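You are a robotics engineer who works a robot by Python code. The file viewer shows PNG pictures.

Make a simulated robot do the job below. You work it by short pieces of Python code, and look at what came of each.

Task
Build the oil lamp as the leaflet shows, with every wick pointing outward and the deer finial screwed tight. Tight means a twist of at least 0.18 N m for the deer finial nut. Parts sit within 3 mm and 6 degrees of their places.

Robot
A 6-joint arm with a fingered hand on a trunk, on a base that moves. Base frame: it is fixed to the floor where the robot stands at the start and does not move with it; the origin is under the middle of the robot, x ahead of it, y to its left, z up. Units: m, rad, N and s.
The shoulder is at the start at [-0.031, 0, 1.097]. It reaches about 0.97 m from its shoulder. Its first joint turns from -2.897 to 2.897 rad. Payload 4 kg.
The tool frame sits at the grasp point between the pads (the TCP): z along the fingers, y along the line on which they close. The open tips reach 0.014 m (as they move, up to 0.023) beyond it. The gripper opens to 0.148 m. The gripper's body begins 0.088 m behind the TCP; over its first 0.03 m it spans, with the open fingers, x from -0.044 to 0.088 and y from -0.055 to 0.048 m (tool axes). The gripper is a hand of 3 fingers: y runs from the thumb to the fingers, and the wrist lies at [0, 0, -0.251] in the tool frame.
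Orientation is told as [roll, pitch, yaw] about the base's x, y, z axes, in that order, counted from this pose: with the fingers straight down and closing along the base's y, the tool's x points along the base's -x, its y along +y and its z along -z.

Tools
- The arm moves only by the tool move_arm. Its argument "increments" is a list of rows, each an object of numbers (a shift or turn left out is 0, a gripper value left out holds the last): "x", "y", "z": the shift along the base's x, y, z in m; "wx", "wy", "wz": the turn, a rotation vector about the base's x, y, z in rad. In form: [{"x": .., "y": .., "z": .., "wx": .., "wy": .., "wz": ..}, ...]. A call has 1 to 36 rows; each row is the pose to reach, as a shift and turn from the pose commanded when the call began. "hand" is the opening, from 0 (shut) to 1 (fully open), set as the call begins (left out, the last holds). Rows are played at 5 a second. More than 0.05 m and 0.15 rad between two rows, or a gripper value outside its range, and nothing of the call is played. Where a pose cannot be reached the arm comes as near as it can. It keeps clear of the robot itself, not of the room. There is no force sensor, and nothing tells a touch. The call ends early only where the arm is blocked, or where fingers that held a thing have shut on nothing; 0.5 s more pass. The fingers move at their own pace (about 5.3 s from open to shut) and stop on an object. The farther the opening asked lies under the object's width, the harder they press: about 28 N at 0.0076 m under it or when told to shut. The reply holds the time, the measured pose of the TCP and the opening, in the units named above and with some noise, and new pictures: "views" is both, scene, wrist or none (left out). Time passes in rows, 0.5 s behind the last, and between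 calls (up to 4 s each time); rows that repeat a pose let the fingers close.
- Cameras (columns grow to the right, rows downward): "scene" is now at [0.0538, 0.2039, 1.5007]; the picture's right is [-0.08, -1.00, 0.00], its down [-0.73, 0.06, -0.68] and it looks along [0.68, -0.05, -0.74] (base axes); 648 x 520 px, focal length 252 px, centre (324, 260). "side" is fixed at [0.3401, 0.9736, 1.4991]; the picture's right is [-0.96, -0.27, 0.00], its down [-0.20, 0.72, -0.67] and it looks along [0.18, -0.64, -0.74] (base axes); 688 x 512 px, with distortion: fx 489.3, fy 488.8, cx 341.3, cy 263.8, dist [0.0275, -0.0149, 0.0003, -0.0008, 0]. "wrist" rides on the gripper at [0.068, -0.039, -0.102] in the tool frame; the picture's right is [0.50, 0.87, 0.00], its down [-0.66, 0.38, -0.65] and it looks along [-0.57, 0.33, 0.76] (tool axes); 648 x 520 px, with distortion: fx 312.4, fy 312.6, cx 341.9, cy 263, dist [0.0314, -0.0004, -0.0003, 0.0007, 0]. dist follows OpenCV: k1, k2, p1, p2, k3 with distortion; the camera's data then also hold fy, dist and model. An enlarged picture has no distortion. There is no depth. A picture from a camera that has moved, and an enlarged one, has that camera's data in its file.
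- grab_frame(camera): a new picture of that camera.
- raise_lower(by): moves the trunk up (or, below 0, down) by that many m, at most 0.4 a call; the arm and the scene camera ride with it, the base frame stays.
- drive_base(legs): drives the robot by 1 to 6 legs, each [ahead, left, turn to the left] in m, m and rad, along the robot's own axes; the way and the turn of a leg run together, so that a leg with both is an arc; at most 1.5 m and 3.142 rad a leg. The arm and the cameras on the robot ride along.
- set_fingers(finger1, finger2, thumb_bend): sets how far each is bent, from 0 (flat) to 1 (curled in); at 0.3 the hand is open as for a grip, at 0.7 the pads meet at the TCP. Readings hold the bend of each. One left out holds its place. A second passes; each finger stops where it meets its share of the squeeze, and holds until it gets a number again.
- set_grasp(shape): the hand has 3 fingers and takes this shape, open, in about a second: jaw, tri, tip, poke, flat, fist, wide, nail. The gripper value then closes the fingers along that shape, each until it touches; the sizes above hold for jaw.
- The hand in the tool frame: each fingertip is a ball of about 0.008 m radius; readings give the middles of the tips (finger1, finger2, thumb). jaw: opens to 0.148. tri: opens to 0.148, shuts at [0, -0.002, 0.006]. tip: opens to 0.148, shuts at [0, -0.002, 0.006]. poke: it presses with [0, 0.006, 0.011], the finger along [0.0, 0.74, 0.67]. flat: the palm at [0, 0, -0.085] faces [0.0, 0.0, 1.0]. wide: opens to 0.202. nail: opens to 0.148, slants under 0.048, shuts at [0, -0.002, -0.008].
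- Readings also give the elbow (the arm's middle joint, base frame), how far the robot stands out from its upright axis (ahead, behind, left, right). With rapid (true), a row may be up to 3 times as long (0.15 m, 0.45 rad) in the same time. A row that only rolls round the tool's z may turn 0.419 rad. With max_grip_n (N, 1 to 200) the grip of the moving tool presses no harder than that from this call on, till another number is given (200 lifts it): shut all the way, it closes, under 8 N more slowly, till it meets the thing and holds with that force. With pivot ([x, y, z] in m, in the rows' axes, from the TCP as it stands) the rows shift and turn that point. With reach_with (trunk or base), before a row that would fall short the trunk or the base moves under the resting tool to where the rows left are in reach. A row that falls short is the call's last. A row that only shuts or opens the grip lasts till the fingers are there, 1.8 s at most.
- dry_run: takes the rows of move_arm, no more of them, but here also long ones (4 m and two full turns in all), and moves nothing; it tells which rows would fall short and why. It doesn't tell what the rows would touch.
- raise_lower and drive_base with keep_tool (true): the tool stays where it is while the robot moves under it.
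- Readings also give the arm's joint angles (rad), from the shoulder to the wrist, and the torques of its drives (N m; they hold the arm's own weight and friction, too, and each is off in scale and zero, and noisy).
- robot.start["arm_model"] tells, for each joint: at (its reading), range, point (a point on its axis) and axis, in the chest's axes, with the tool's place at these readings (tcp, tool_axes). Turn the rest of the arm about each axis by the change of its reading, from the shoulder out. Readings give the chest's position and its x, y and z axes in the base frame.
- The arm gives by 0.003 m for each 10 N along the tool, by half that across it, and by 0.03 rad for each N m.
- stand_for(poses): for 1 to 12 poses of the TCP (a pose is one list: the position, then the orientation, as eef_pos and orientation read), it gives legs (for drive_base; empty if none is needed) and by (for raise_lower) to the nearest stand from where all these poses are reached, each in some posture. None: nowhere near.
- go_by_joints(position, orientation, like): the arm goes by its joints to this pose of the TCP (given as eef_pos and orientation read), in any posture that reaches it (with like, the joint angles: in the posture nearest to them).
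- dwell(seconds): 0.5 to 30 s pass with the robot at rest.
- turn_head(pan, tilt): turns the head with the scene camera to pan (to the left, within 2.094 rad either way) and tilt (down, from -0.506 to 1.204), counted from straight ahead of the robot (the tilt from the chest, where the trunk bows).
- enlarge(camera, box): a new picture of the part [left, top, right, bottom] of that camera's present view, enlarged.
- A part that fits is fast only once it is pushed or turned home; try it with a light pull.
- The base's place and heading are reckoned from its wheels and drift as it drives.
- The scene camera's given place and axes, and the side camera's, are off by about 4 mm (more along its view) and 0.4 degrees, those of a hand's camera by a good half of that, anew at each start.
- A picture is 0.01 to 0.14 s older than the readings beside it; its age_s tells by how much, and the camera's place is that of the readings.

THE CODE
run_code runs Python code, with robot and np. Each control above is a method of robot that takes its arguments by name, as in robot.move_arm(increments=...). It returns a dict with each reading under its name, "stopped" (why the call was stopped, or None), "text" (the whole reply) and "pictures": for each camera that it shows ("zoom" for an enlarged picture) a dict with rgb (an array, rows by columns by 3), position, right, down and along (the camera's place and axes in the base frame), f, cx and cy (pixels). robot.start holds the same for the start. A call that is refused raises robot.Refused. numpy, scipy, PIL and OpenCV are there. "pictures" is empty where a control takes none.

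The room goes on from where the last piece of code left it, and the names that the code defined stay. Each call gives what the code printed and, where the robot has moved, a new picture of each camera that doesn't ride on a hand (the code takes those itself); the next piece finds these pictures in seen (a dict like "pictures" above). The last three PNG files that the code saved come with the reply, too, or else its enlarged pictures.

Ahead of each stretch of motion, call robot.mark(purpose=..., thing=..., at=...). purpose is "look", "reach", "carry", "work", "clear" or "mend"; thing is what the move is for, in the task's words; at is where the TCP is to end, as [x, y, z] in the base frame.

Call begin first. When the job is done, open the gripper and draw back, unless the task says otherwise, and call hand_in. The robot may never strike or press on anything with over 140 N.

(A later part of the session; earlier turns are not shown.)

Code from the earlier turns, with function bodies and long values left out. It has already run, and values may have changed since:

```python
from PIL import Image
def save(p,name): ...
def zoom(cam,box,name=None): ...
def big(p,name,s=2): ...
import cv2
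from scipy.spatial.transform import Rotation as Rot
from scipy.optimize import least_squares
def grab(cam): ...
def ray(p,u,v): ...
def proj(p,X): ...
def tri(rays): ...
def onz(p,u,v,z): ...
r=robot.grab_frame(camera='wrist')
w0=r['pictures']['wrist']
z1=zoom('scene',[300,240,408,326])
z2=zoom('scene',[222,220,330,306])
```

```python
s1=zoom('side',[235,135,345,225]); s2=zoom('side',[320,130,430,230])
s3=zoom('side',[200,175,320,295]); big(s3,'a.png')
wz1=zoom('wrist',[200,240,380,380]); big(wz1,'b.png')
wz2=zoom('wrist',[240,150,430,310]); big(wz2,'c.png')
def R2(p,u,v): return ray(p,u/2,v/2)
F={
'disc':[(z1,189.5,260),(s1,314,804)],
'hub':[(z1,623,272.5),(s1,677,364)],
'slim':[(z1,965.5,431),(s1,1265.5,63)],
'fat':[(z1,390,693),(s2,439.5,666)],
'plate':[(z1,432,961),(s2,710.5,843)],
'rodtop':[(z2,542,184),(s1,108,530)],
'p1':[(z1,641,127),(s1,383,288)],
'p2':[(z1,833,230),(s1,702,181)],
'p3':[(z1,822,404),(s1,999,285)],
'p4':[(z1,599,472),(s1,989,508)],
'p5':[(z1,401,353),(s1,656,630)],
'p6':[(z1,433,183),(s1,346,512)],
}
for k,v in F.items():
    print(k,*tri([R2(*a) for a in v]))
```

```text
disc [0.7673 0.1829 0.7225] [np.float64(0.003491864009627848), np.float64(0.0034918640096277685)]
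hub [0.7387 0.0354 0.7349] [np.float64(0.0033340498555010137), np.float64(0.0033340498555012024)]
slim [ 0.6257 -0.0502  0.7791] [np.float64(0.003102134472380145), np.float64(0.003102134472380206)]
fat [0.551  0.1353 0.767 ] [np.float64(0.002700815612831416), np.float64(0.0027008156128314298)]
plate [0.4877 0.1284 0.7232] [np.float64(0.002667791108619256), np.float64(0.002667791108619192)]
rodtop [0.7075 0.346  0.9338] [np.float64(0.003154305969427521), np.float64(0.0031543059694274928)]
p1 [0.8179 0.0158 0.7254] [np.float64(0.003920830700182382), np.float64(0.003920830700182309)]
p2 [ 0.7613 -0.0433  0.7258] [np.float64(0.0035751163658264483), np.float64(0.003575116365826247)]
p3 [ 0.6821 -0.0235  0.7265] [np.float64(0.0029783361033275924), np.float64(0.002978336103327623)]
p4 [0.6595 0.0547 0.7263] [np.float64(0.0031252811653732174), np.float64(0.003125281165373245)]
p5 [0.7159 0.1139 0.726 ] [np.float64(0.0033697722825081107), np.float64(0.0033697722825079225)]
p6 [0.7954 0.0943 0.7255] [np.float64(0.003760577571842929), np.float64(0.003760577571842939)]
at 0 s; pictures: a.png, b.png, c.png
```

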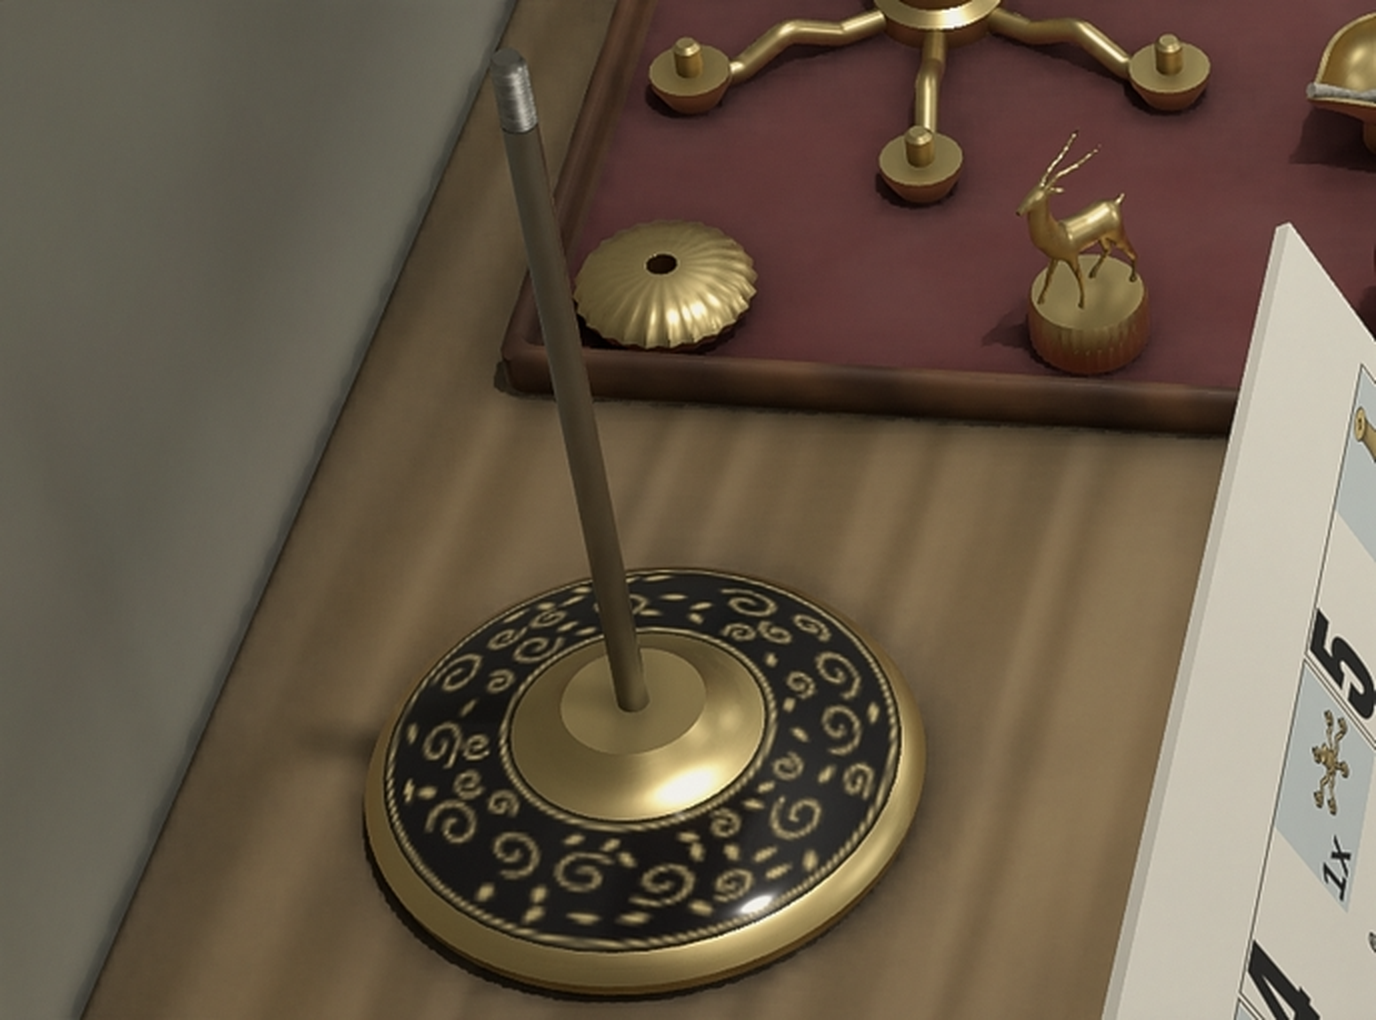

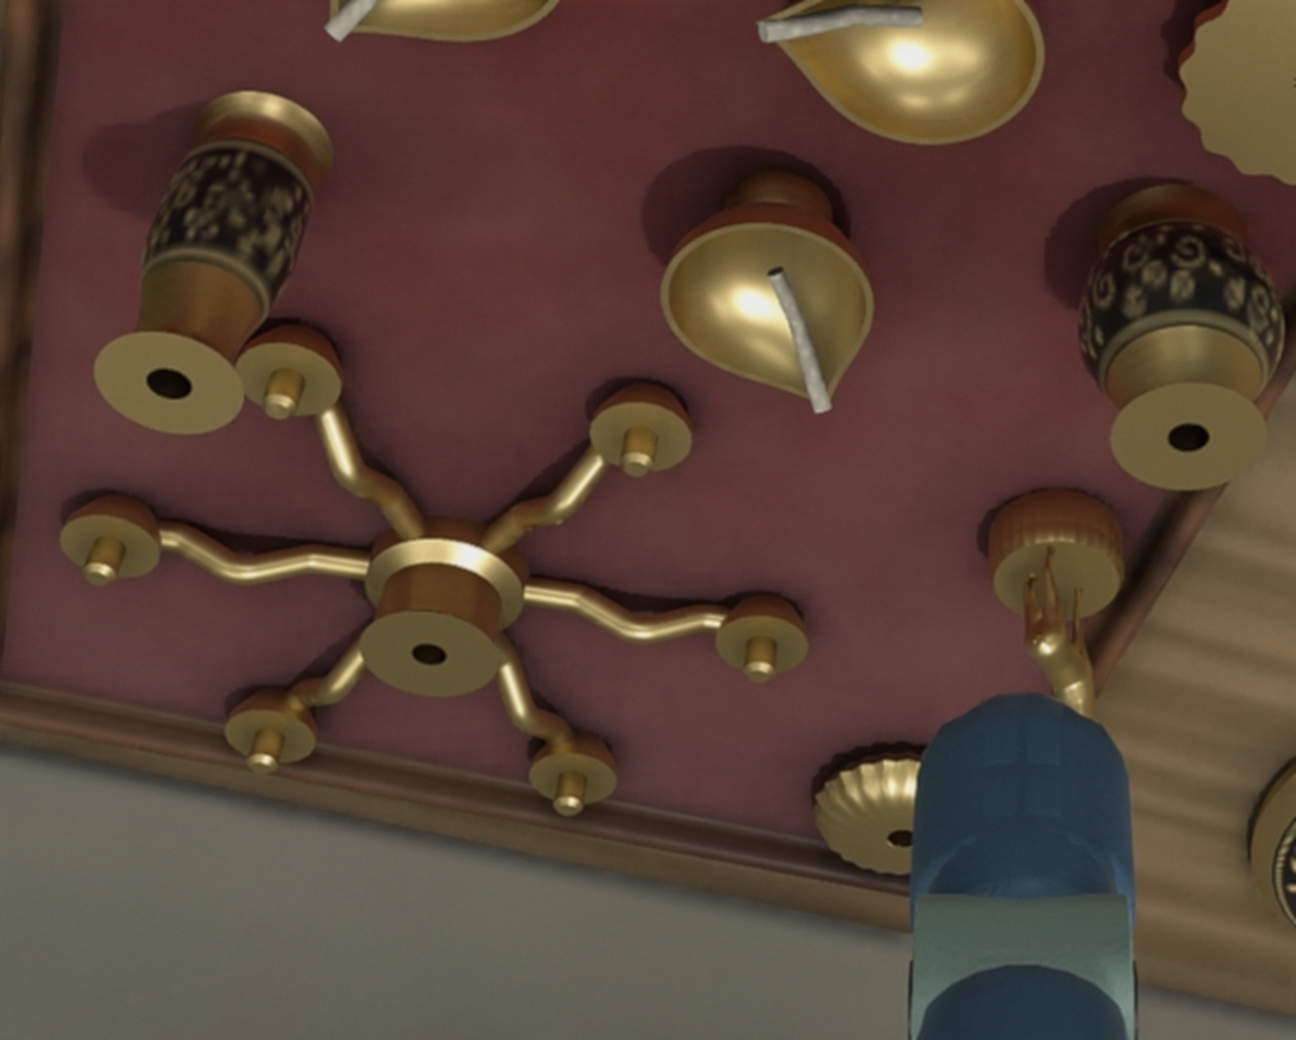

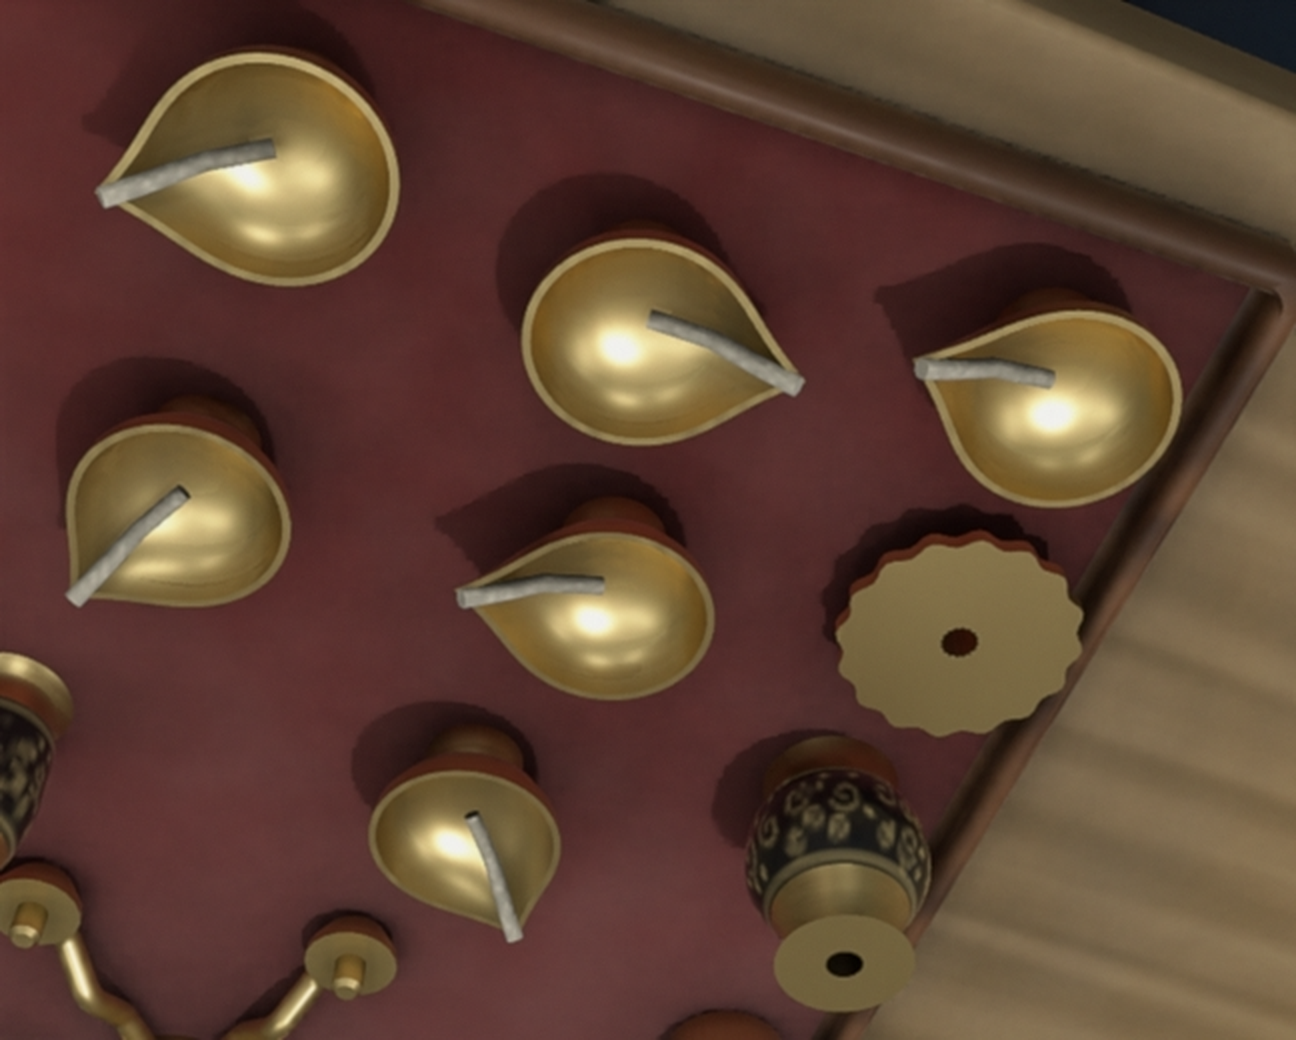

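```python
z3=zoom('scene',[325,272,433,358]); big(z3,'a.png')
s4=zoom('side',[410,0,560,115]); big(s4,'b.png')
z4=zoom('scene',[370,200,540,360]); big(z4,'c.png')
```

```text
at 0 s; pictures: a.png, b.png, c.png
```

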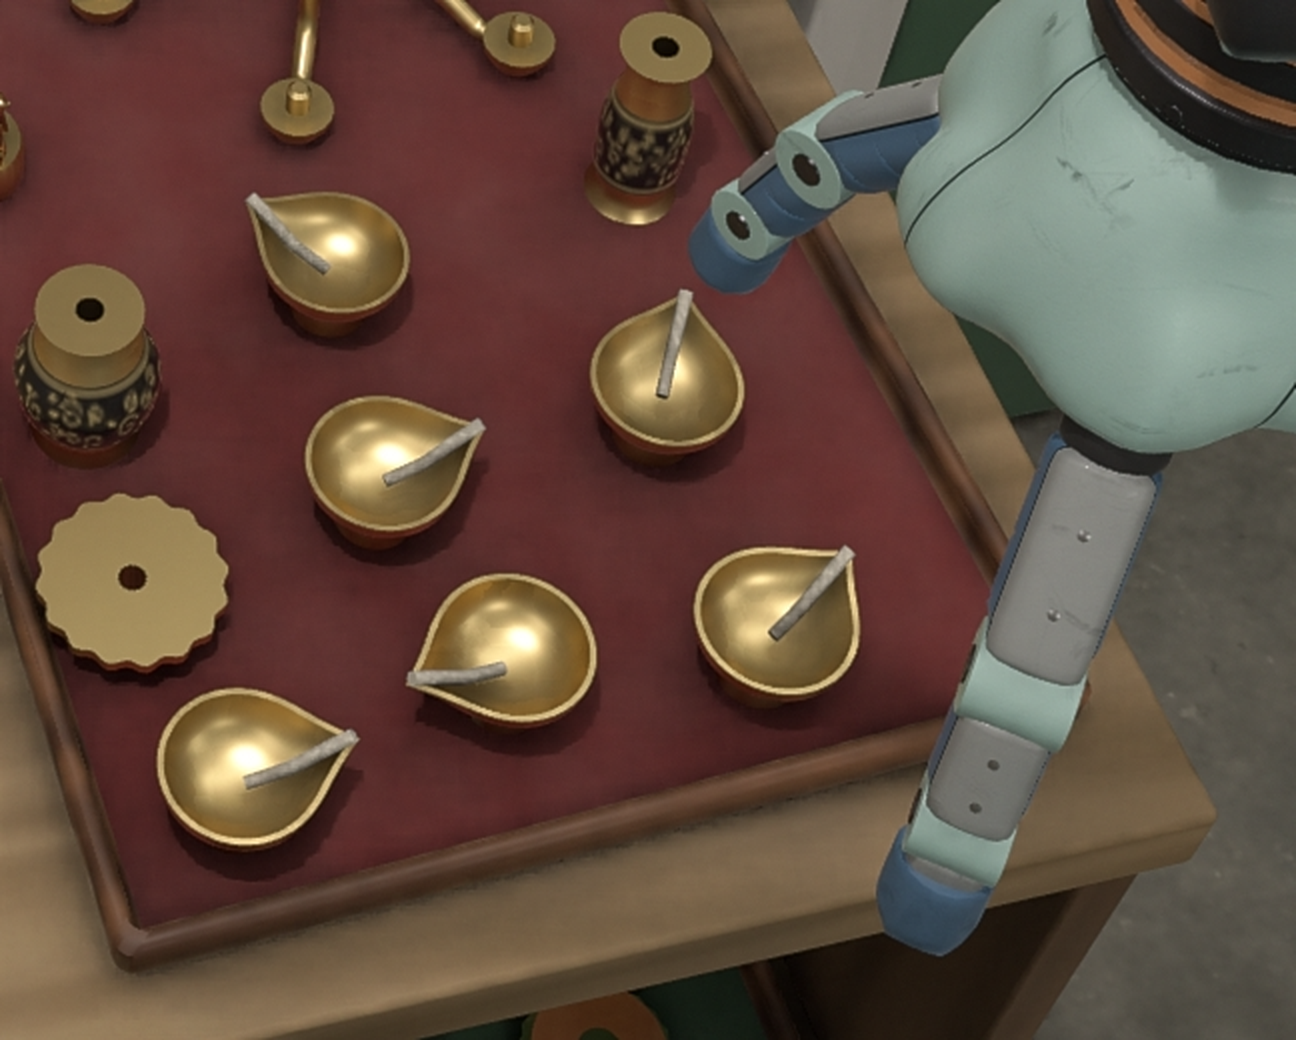

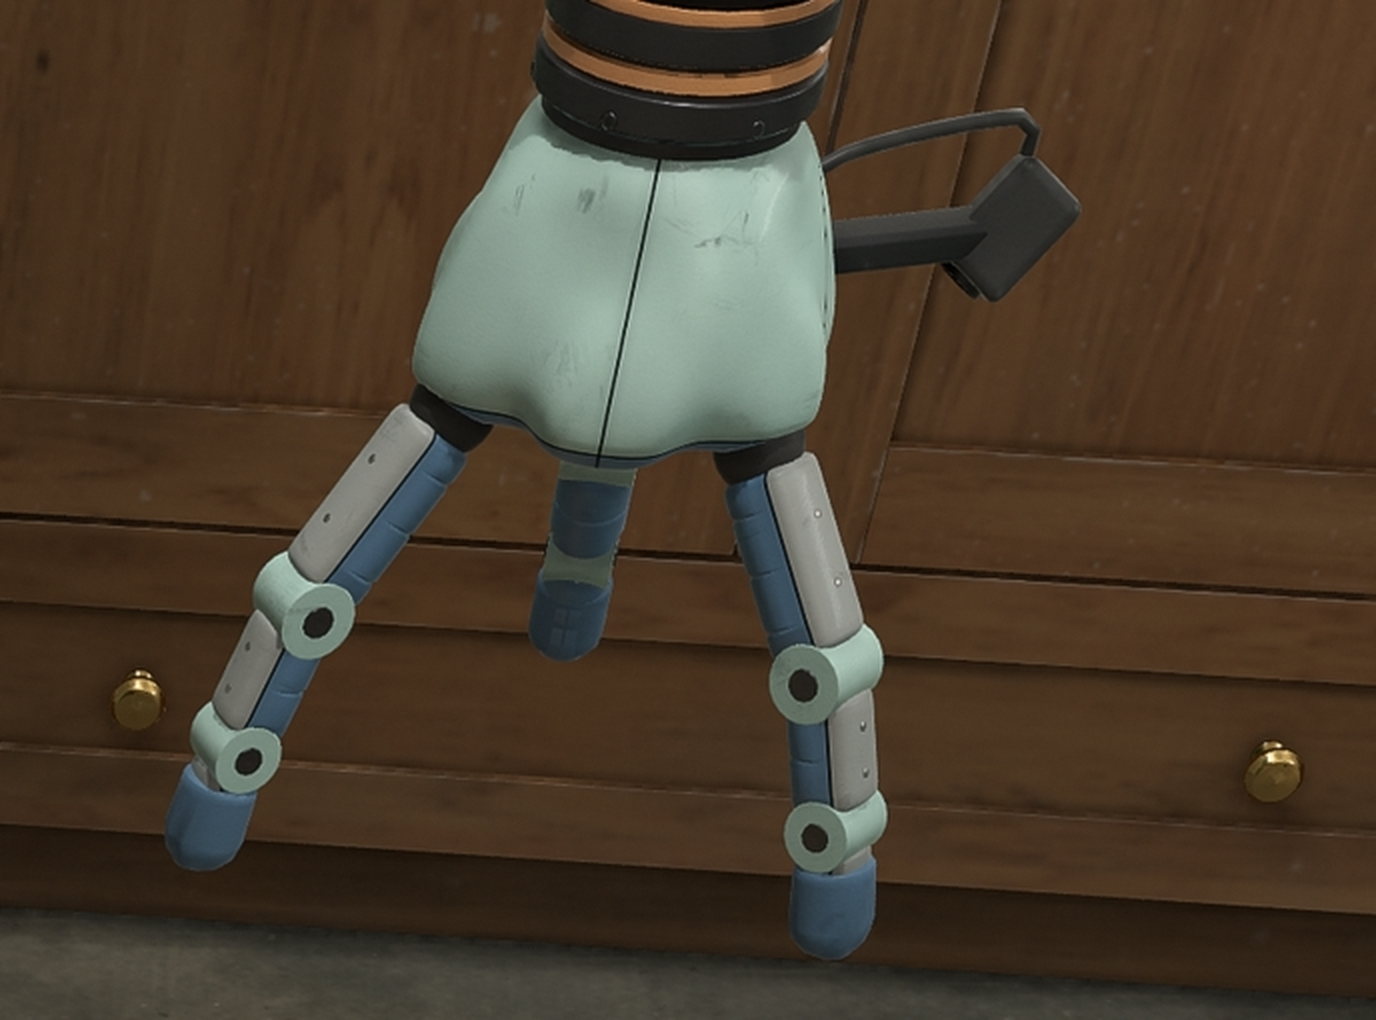

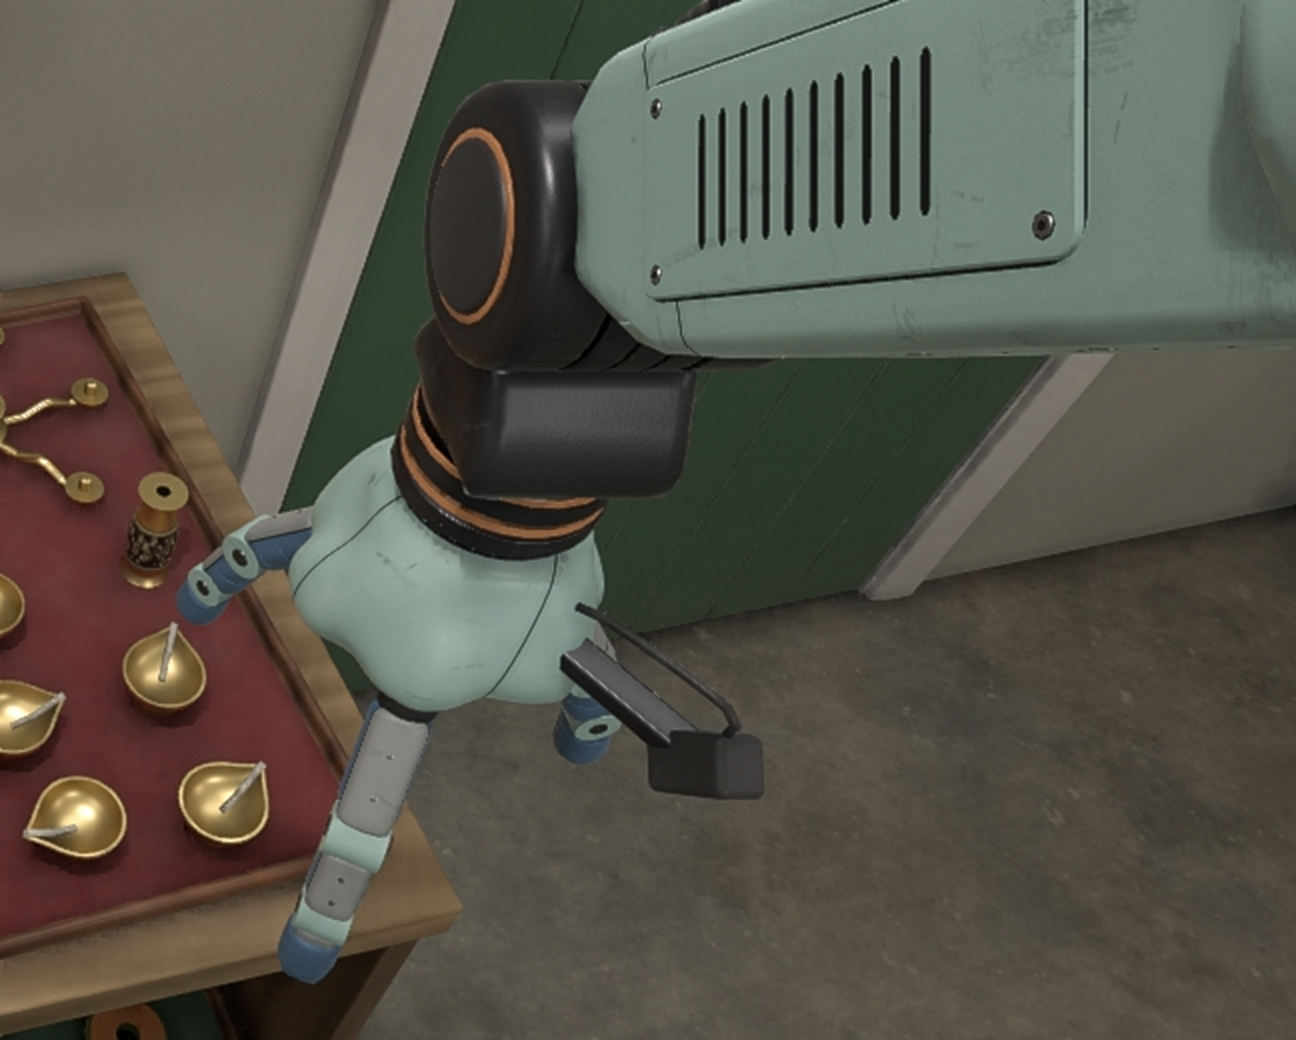

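```python
def meta(p): return {k:v for k,v in p.items() if k!='rgb'}
def corr(p,c):
    # c: 6-vector in camera axes (t, rotvec)
    A=np.array([p['right'],p['down'],p['along']]).T
    U,_,Vt=np.linalg.svd(A);A=U@Vt
    A2=A@Rot.from_rotvec(c[3:6]).as_matrix()
    q=dict(p); q['position']=np.array(p['position'])+A@c[:3]; q['right'],q['down'],q['along']=A2.T
    return q
for p in (z1,z2,z3,z4): p['cam']='scene'
for p in (s1,s2,s3,s4): p['cam']='side'
for p in (w0,wz1,wz2): p['cam']='wrist'
F['disc']+=[(wz1,902,839)]
F['hub']+=[(wz1,429,654)]
F['slim']+=[(wz1,169,383)]
F['fat']+=[(wz1,1188.5,437),(wz2,844,964)]
F['plate']+=[(wz2,959,642)]
F['p1']+=[(wz1,262,764)];F['p2']+=[(wz1,98,576)];F['p3']+=[(wz1,279,410)];F['p4']+=[(wz1,636,467)];F['p5']+=[(wz1,759,674)];F['p6']+=[(wz1,568,807)]
F['rodbase']=[(z2,643,641),(s3,633.5,700)]
# wick ends: outer, inner
F['c1o']=[(z3,252,199),(s2,266,568),(wz2,515,938)]; F['c1i']=[(z3,326,269),(s2,373,570),(wz2,472,816)]
F['c2o']=[(z3,686,292),(s2,582,287),(wz2,73,601)]; F['c2i']=[(z3,663,395),(s2,673,376),(wz2,185,492)]
F['c3o']=[(z3,482,425),(s2,677,485),(wz2,460,599)]; F['c3i']=[(z3,386,481),(s2,681,608),(wz2,603,584)]
F['c4o']=[(z3,850,550),(s2,954,286),(wz2,101,198)]; F['c4i']=[(z3,773,635),(s2,998,399),(wz2,274,148)]
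F['c5o']=[(z3,410,679),(s2,972,630),(wz2,800,387)]; F['c5i']=[(z3,504,668),(s2,954,593),(wz2,650,319)]
F['c6o']=[(z3,355,737),(s2,1022,693),(wz2,920,368)]; F['c6i']=[(z3,246,783),(s2,1013,822),(wz2,1053,379)]
st=robot.start
R0=np.diag([-1.,1,-1])
def Rtool(o): return Rot.from_euler('xyz',o).as_matrix()@R0
tcp0=np.array([0.3452,-0.0242,0.9798])
tips0=[tcp0+R0@np.array(t) for t in ([0.071,0.041,0.006],[-0.071,0.041,0.006],[0,-0.082,0.006])]
KN=[(tips0[0],s4,832,918),(tips0[1],s4,204,832),(tips0[2],s4,565,625),(tips0[0],z3,928,903),(tips0[1],z3,731,253),(tips0[2],z4,581,738)]
names=list(F)
X0=np.array([tri([R2(*a) for a in F[k]])[0] for k in names])
ci={'scene':0,'side':1,'wrist':2}
def res(x):
    C=x[:18].reshape(3,6);X=x[18:].reshape(-1,3);r=[]
    cache={}
    def cp(p):
        if id(p) not in cache: cache[id(p)]=corr(meta(p),C[ci[p['cam']]])
        return cache[id(p)]
    for k,Xk in zip(names,X):
        for p,u,v in F[k]:
            r+=list((proj(cp(p),Xk)[0]-[u/2,v/2])/(1.2 if k[0]=='c' else 0.6))
    for Xk,p,u,v in KN: r+=list((proj(cp(p),Xk)[0]-[u/2,v/2])/2.5)
    for i,s in enumerate([1,1,0.6]):
        r+=list(C[i]/(s*np.array([.003,.003,.005,.005,.005,.005])))
    D=dict(zip(names,X))
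    r+=list((D['rodtop']-D['rodbase'])[:2]/0.0003)
    for g in (['p%d'%i for i in range(1,7)],['c%do'%i for i in range(1,7)],['c%di'%i for i in range(1,7)]):
        zz=np.array([D[k][2] for k in g]); r+=list((zz-zz.mean())/0.0002)
    return np.array(r)
sol=least_squares(res,np.r_[np.zeros(18),X0.ravel()],x_scale=0.001)
C0=sol.x[:18].reshape(3,6); P0=dict(zip(names,sol.x[18:].reshape(-1,3)))
print(sol.cost,len(sol.fun));print(C0)
for k in names: print(k,P0[k])
sc=corr(meta(st['pictures']['scene']),C0[0]); sd=corr(meta(st['pictures']['side']),C0[1])
def cc(p): return corr(p,C0[ci[p['cam']]])
def T(*a): return tri([R2(cc(p),u,v) for p,u,v in a])
print('leaflet corner',T((z2,290,622),(s1,1145,753)))
print('table far right',T((z1,895,27),(s1,290,66)))
print('table near right',T((z3,1214,815),(s2,1262,245)))
print('tray inner far right floor',T((z1,812,103),(s1,397,168)))
print('tray rim far right',T((z1,818,77),(s1,380,127)))
print('tray rim far left',T((z1,88,220),(s1,115,925)))
print('tray rim near left',T((z3,130,943),(s2,1148,990)))
```

```text
13.930207436155493 198
[[ 0.0004 -0.0004  0.0009  0.005  -0.0001  0.0012]
 [-0.0008 -0.0005  0.0052 -0.0003  0.0011  0.001 ]
 [-0.0005 -0.0009 -0.0031  0.0026  0.0018  0.0004]]
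disc [0.7677 0.1831 0.7259]
hub [0.7391 0.036  0.7376]
slim [ 0.6266 -0.0494  0.781 ]
fat [0.5523 0.1358 0.7689]
plate [0.4895 0.1288 0.7251]
rodtop [0.7078 0.3458 0.9361]
p1 [0.8178 0.0166 0.7289]
p2 [ 0.7615 -0.0423  0.729 ]
p3 [ 0.6827 -0.0226  0.729 ]
p4 [0.6603 0.0554 0.7289]
p5 [0.7165 0.1143 0.7289]
p6 [0.7955 0.0949 0.729 ]
rodbase [0.7078 0.3459 0.7349]
c1o [0.6093 0.0792 0.7405]
c1i [0.5897 0.0571 0.7269]
c2o [ 0.5639 -0.0477  0.7405]
c2i [ 0.5366 -0.0362  0.7269]
c3o [0.5228 0.0228 0.7405]
c3i [0.5141 0.0514 0.7269]
c4o [ 0.4736 -0.0733  0.7405]
c4i [ 0.4562 -0.0492  0.7269]
c5o [0.4439 0.0575 0.7405]
c5i [0.4523 0.0285 0.7269]
c6o [0.4286 0.0755 0.7404]
c6i [0.4237 0.1053 0.7269]
leaflet corner (array([0.5236, 0.3851, 0.9654]), [np.float64(0.00019383451096588754), np.float64(0.00019383451096611476)])
table far right (array([ 0.8911, -0.0965,  0.7015]), [np.float64(6.0883045313441834e-05), np.float64(6.088304531333807e-05)])
table near right (array([ 0.4046, -0.1656,  0.7029]), [np.float64(0.00013726264984768063), np.float64(0.00013726264984756668)])
tray inner far right floor (array([ 0.8449, -0.054 ,  0.7088]), [np.float64(0.00012153285590446694), np.float64(0.00012153285590438597)])
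tray rim far right (array([ 0.8487, -0.0557,  0.7185]), [np.float64(0.00015602022502234693), np.float64(0.00015602022502250403)])
tray rim far left (array([0.7991, 0.2182, 0.7154]), [np.float64(0.00024738451866884893), np.float64(0.00024738451866875325)])
tray rim near left (array([0.3859, 0.1407, 0.7166]), [np.float64(0.00020648354164235524), np.float64(0.00020648354164230022)])
at 0 s; pictures: none, as the robot has not moved
```

```python
n=np.array([0.990,0.141,0]); 
def onplane(p,u,v,n,dd):
    o,d=ray(p,u,v); return o+d*(dd-o@n)/(d@n)
for dd in (0.869,0.89): print('shelf back',onplane(sc,410,75,n,dd), 'switch',onplane(sc,365,132,n,dd))
print('table far edge',onz(cc(z2),0,553/2,0.702)@n,onz(cc(s3),80/2,1019/2,0.702)@n)
print('table near edge',onz(sc,106,413,0.702),onz(sc,106,413,0.702)@n)
a=zoom('scene',[300,0,500,160]);a['cam']='scene'; big(a,'a.png'); zs=a
b=zoom('side',[0,0,344,256]);b['cam']='side'; big(b,'b.png'); ss=b
c=zoom('side',[400,200,688,420]);c['cam']='side'; big(c,'c.png'); sk=c
```

```text
shelf back [ 0.8925 -0.1031  1.3369] switch [0.8763 0.0105 1.1946]
shelf back [ 0.9148 -0.1112  1.3325] switch [0.8982 0.0053 1.1865]
table far edge 0.869220762799166 0.8681505314074601
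table near edge [0.265  0.7936 0.702 ] 0.3741999863642783
at 0 s; pictures: a.png, b.png, c.png
```

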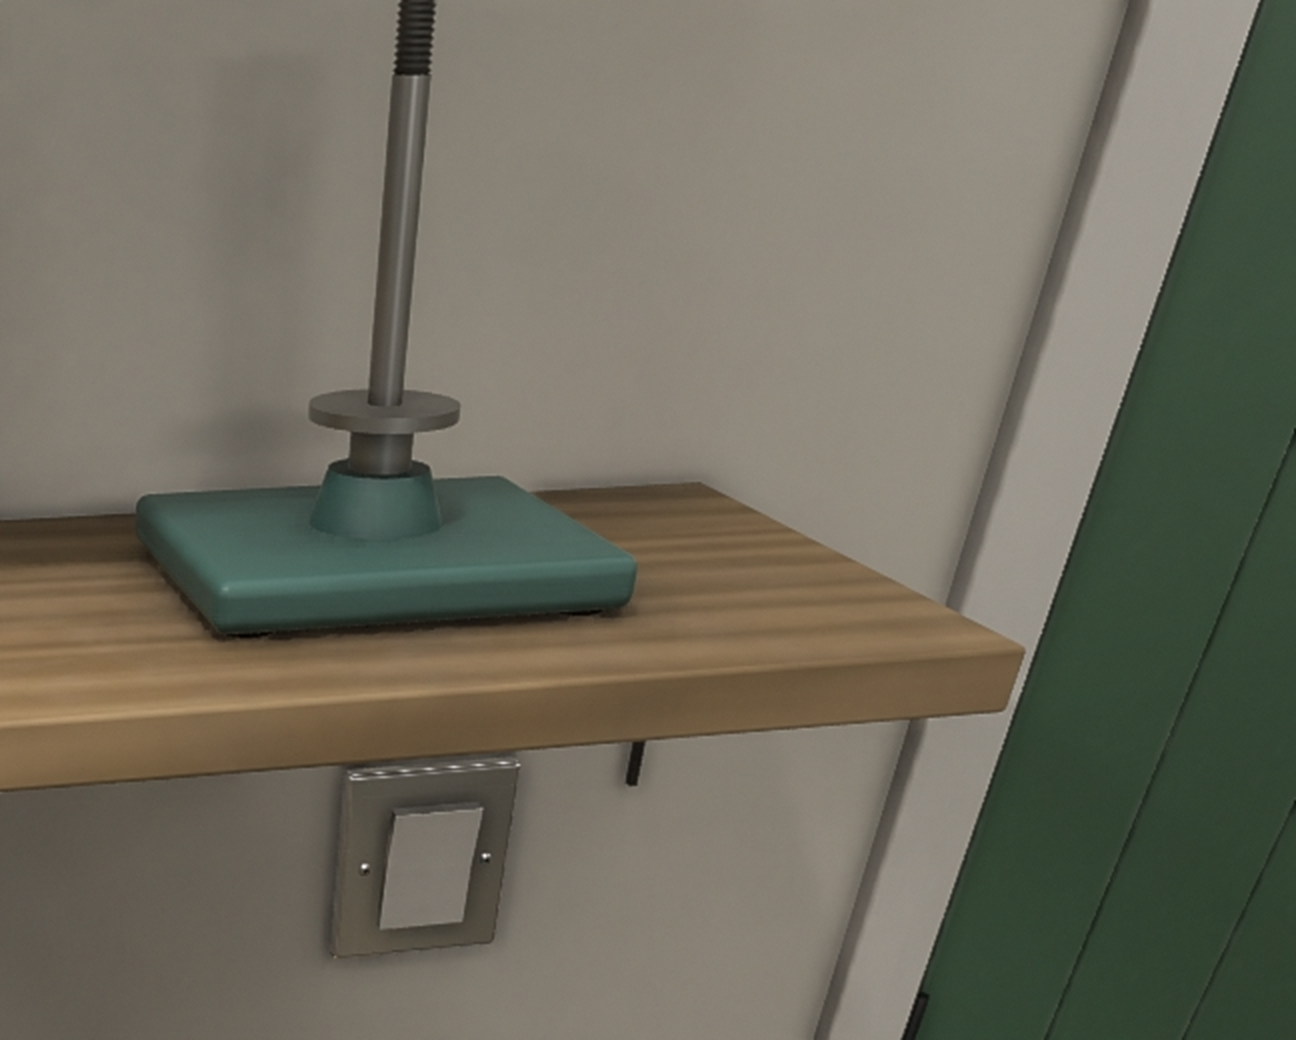

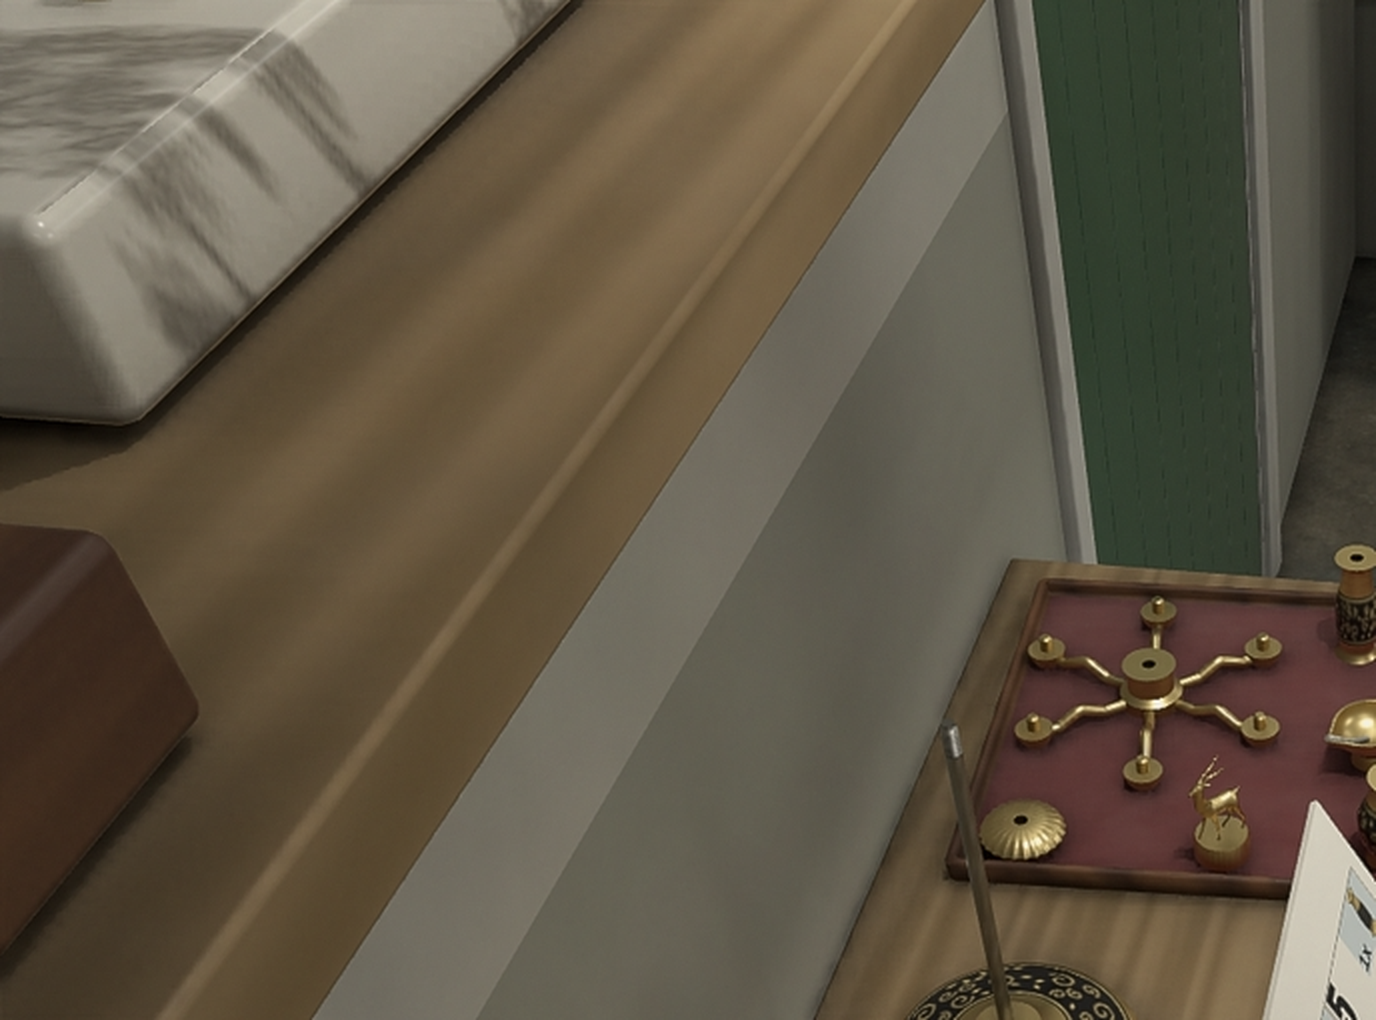

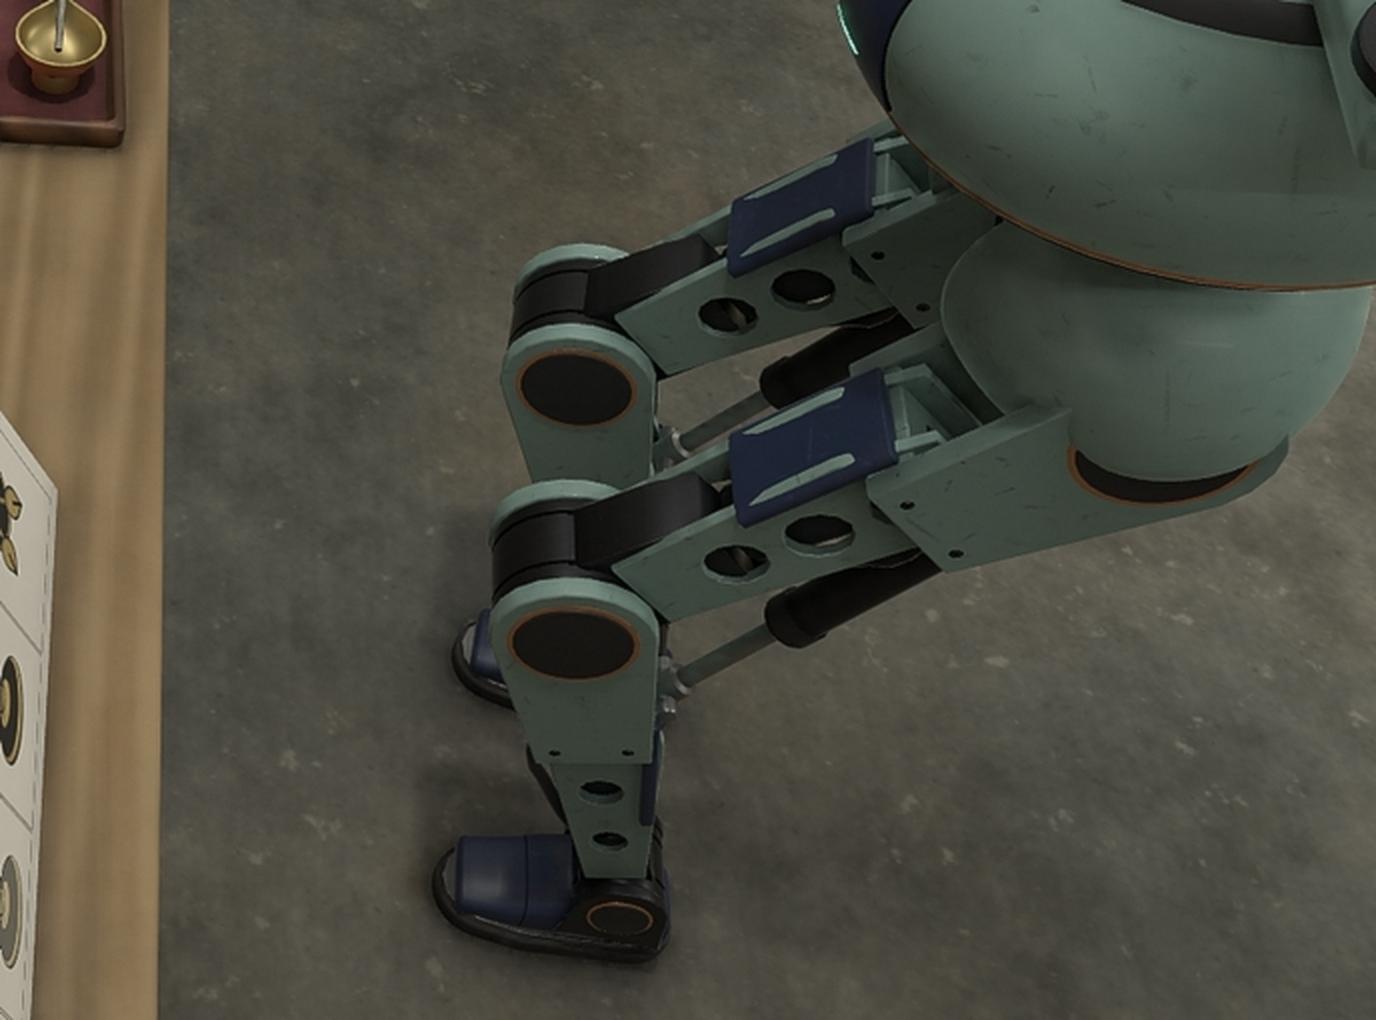

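```python
def planeof(p,a,b):
    o,d1=R2(p,*a);_,d2=R2(p,*b);m=np.cross(d1,d2);m/=np.linalg.norm(m);return m,m@o
m,dd=planeof(cc(ss),(985,0),(315,1019))
for uv in [(1005,710),(0,790)]:
    X=onplane(cc(zs),uv[0]/2,uv[1]/2,m,dd);print('shelf bottom front',X,X@n)
m,dd=planeof(cc(ss),(908,0),(168,1019))
for uv in [(1022,648),(0,722)]:
    X=onplane(cc(zs),uv[0]/2,uv[1]/2,m,dd);print('shelf top front',X,X@n)
print('bracket',onplane(cc(zs),632/2,785/2,n,0.872))
print('knee',onplane(cc(sk),492/2,620/2,np.array([0,1,0]),0.14), 'toe',onz(cc(sk),433/2,885/2,0.02))
# wrist housing size
W=tcp0+[0,0,0.251]
print(proj(cc(z4),W)*2)
for uv in [(475,128),(468,323),(432,225),(514,225),(520,80),(520,368)]:
    print(uv,[onplane(cc(z4),uv[0]/2,uv[1]/2,np.array([0.07,1,0]),W@np.array([0.07,1,0])+dy)-W for dy in (0.03,0.045)])
a=zoom('scene',[400,120,648,330]);a['cam']='scene'; big(a,'a.png'); za=a
print(robot.stand_for(poses=[[0.708,0.346,1.0,0,0,0],[0.79,0.346,0.85,0,0,0],[0.768,0.183,0.725,0,0,0],[0.739,0.036,0.74,0,0,0],[0.424,0.105,0.74,0,0,0]])['text'])
```

```text
shelf bottom front [ 0.6518 -0.1331  1.3195] 0.626537470073154
shelf bottom front [0.6013 0.2093 1.3201] 0.6247826190899193
shelf top front [ 0.6518 -0.1317  1.3379] 0.6267160397377572
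shelf top front [0.6014 0.208  1.3388] 0.6247509914657412
bracket [ 0.8942 -0.0939  1.2176]
knee [0.1272 0.14   0.3844] toe [0.0836 0.1072 0.02  ]
[[619.7728 222.2929]]
(475, 128) [array([0.0307, 0.0279, 0.0072]), array([0.0035, 0.0448, 0.0294])]
(468, 323) [array([-0.0024,  0.0302, -0.0305]), array([-0.0268,  0.0469, -0.0051])]
(432, 225) [array([ 0.0339,  0.0276, -0.0287]), array([ 0.0064,  0.0445, -0.0035])]
(514, 225) [array([-0.0043,  0.0303,  0.005 ]), array([-0.0285,  0.047 ,  0.0274])]
(520, 80) [array([0.0184, 0.0287, 0.0313]), array([-0.0077,  0.0455,  0.0514])]
(520, 368) [array([-0.0317,  0.0322, -0.0167]), array([-0.0536,  0.0488,  0.0075])]
legs: None
by: None
at 0 s; pictures: scene, side, a.png
```

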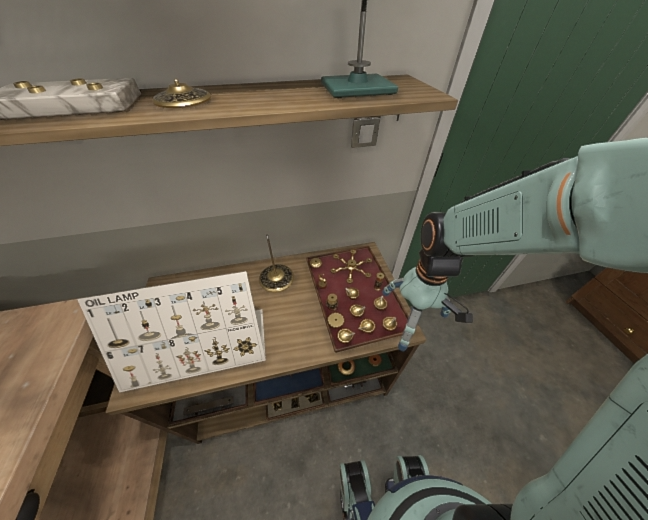

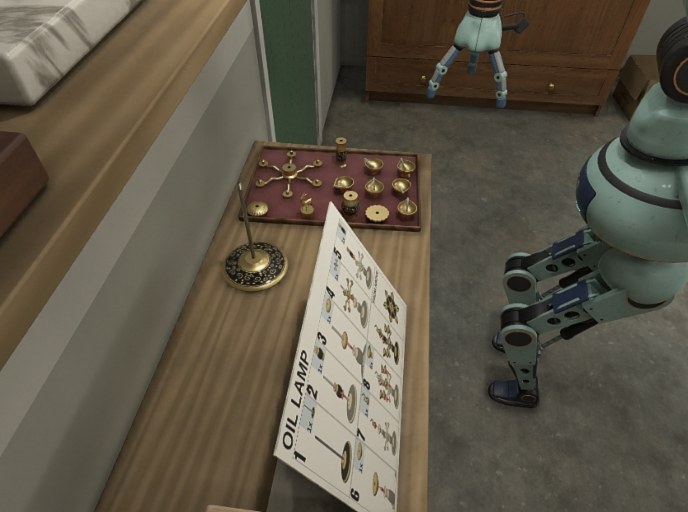

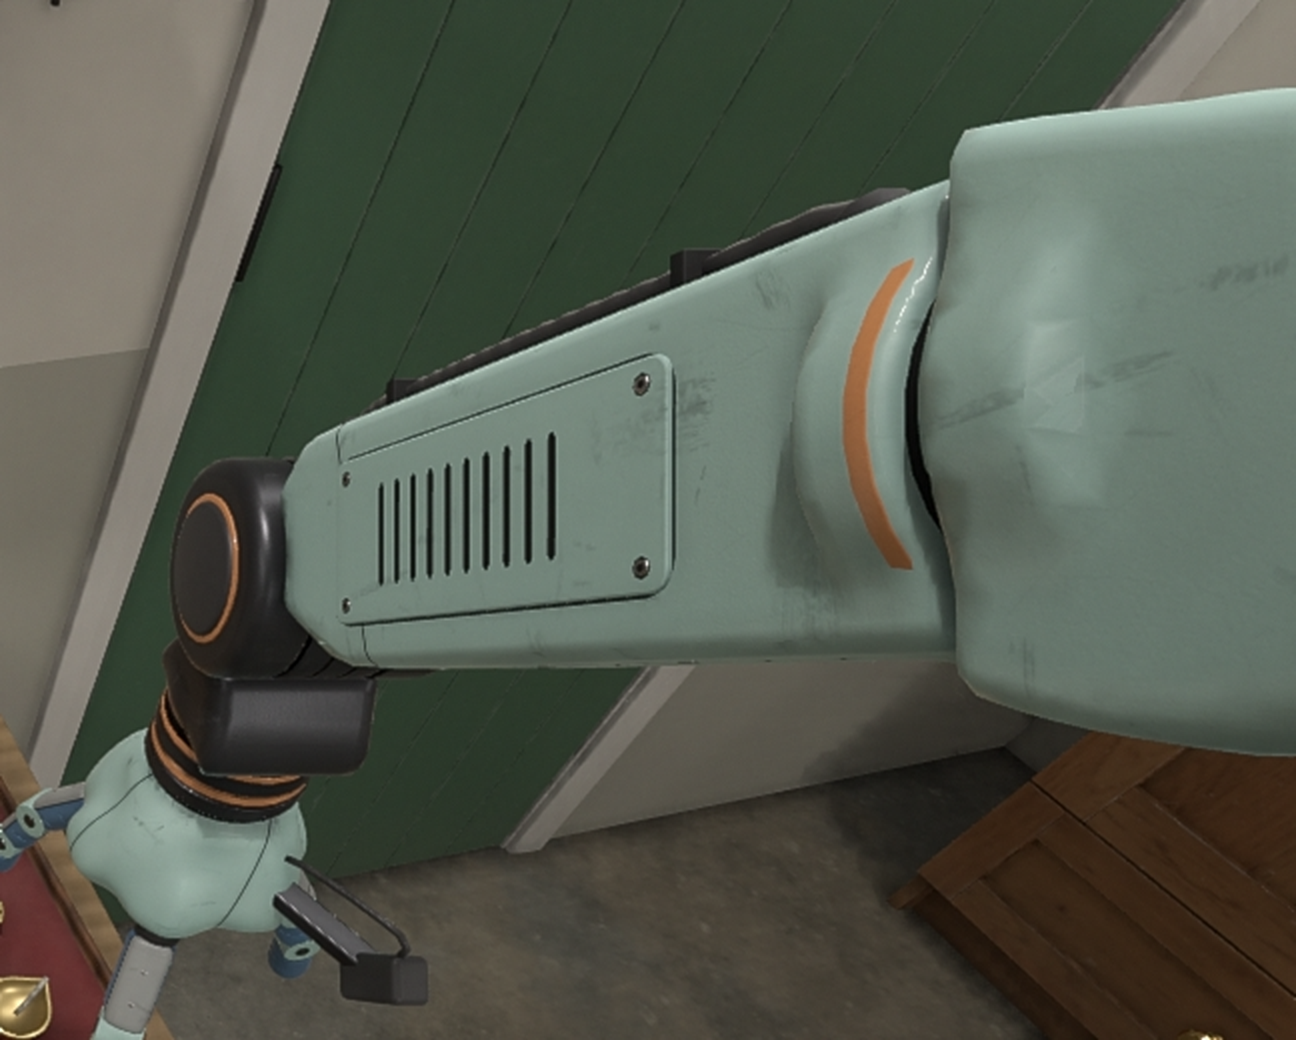

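```python
PS={'rodhi':[0.708,0.346,1.0,0,0,0],'farpeg':[0.79,0.346,0.85,0,0,0],'disc':[0.768,0.183,0.725,0,0,0],'hub':[0.739,0.036,0.74,0,0,0],'cup6':[0.424,0.105,0.74,0,0,0],'cup4':[0.456,-0.05,0.74,0,0,0],'fat':[0.552,0.136,0.75,0,0,0]}
for ks in [[k] for k in PS]+[['rodhi','fat'],['rodhi','disc'],['rodhi','hub'],['rodhi','cup6'],['farpeg','cup6'],['rodhi','farpeg','disc','hub']]:
    print(ks,robot.stand_for(poses=[PS[k] for k in ks])['text'].replace('\n',' '))
for k in PS:
    d=np.array(PS[k][:3])-tcp0
    print(k,robot.dry_run(increments=[dict(x=d[0],y=d[1],z=d[2])])['text'])
```

```text
['rodhi'] legs: [[0.075, 0.225, 0.0], [0.0, 0.0, -0.524]] by: 0.0
['farpeg'] legs: None by: None
['disc'] legs: [[0.6, -0.45, 0.0]] by: -0.1
['hub'] legs: [[0.525, -0.45, 0.0]] by: 0.0
['cup6'] legs: [] by: 0.0
['cup4'] legs: [] by: 0.0
['fat'] legs: [[0.075, 0.0, 0.0]] by: 0.0
['rodhi', 'fat'] legs: [[0.075, 0.225, 0.0], [0.0, 0.0, -0.524]] by: 0.0
['rodhi', 'disc'] legs: None by: None
['rodhi', 'hub'] legs: None by: None
['rodhi', 'cup6'] legs: [[0.075, 0.225, 0.0], [0.0, 0.0, -0.524]] by: 0.0
['farpeg', 'cup6'] legs: None by: None
['rodhi', 'farpeg', 'disc', 'hub'] legs: None by: None
rodhi would fall short: row 1 (row 1: the arm is stretched; short by 0.116 m and 0.0 rad; no clear posture reaches the last pose from here; it does with the base 0.2 m ahead and 0.0 to the left; with reach_with the robot looks for a place from which the rows are in reach)
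fingertips at the last pose, as now bent (base frame): [[0.637, 0.387, 0.994], [0.779, 0.387, 0.994], [0.708, 0.264, 0.994]]
farpeg would fall short: row 1 (row 1: the arm is stretched; short by 0.183 m and 0.0 rad; no clear posture reaches the last pose from here; it does with the base 0.3 m ahead and 0.0 to the left; with reach_with the robot looks for a place from which the rows are in reach)
fingertips at the last pose, as now bent (base frame): [[0.719, 0.387, 0.844], [0.861, 0.387, 0.844], [0.79, 0.264, 0.844]]
disc would fall short: row 1 (row 1: the arm is stretched; short by 0.116 m and 0.0 rad; no clear posture reaches the last pose from here; it does with the base 0.2 m ahead and 0.0 to the left; with reach_with the robot looks for a place from which the rows are in reach)
fingertips at the last pose, as now bent (base frame): [[0.697, 0.224, 0.719], [0.839, 0.224, 0.719], [0.768, 0.101, 0.719]]
hub would fall short: row 1 (row 1: the arm is stretched; short by 0.059 m and 0.0 rad; no clear posture reaches the last pose from here; it does with the base 0.1 m ahead and 0.0 to the left and the trunk moved by -0.15; it does with the tool turned by [0.0, -0.524, 0.0] rad about the base axes; with reach_with the robot looks for a place from which the rows are in reach)
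fingertips at the last pose, as now bent (base frame): [[0.668, 0.077, 0.734], [0.81, 0.077, 0.734], [0.739, -0.046, 0.734]]
cup6 every row is in reach
fingertips at the last pose, as now bent (base frame): [[0.353, 0.146, 0.734], [0.495, 0.146, 0.734], [0.424, 0.023, 0.734]]
cup4 every row is in reach
fingertips at the last pose, as now bent (base frame): [[0.385, -0.009, 0.734], [0.527, -0.009, 0.734], [0.456, -0.132, 0.734]]
fat every row is in reach
fingertips at the last pose, as now bent (base frame): [[0.481, 0.177, 0.744], [0.623, 0.177, 0.744], [0.552, 0.054, 0.744]]
at 0 s; pictures: scene, side
```

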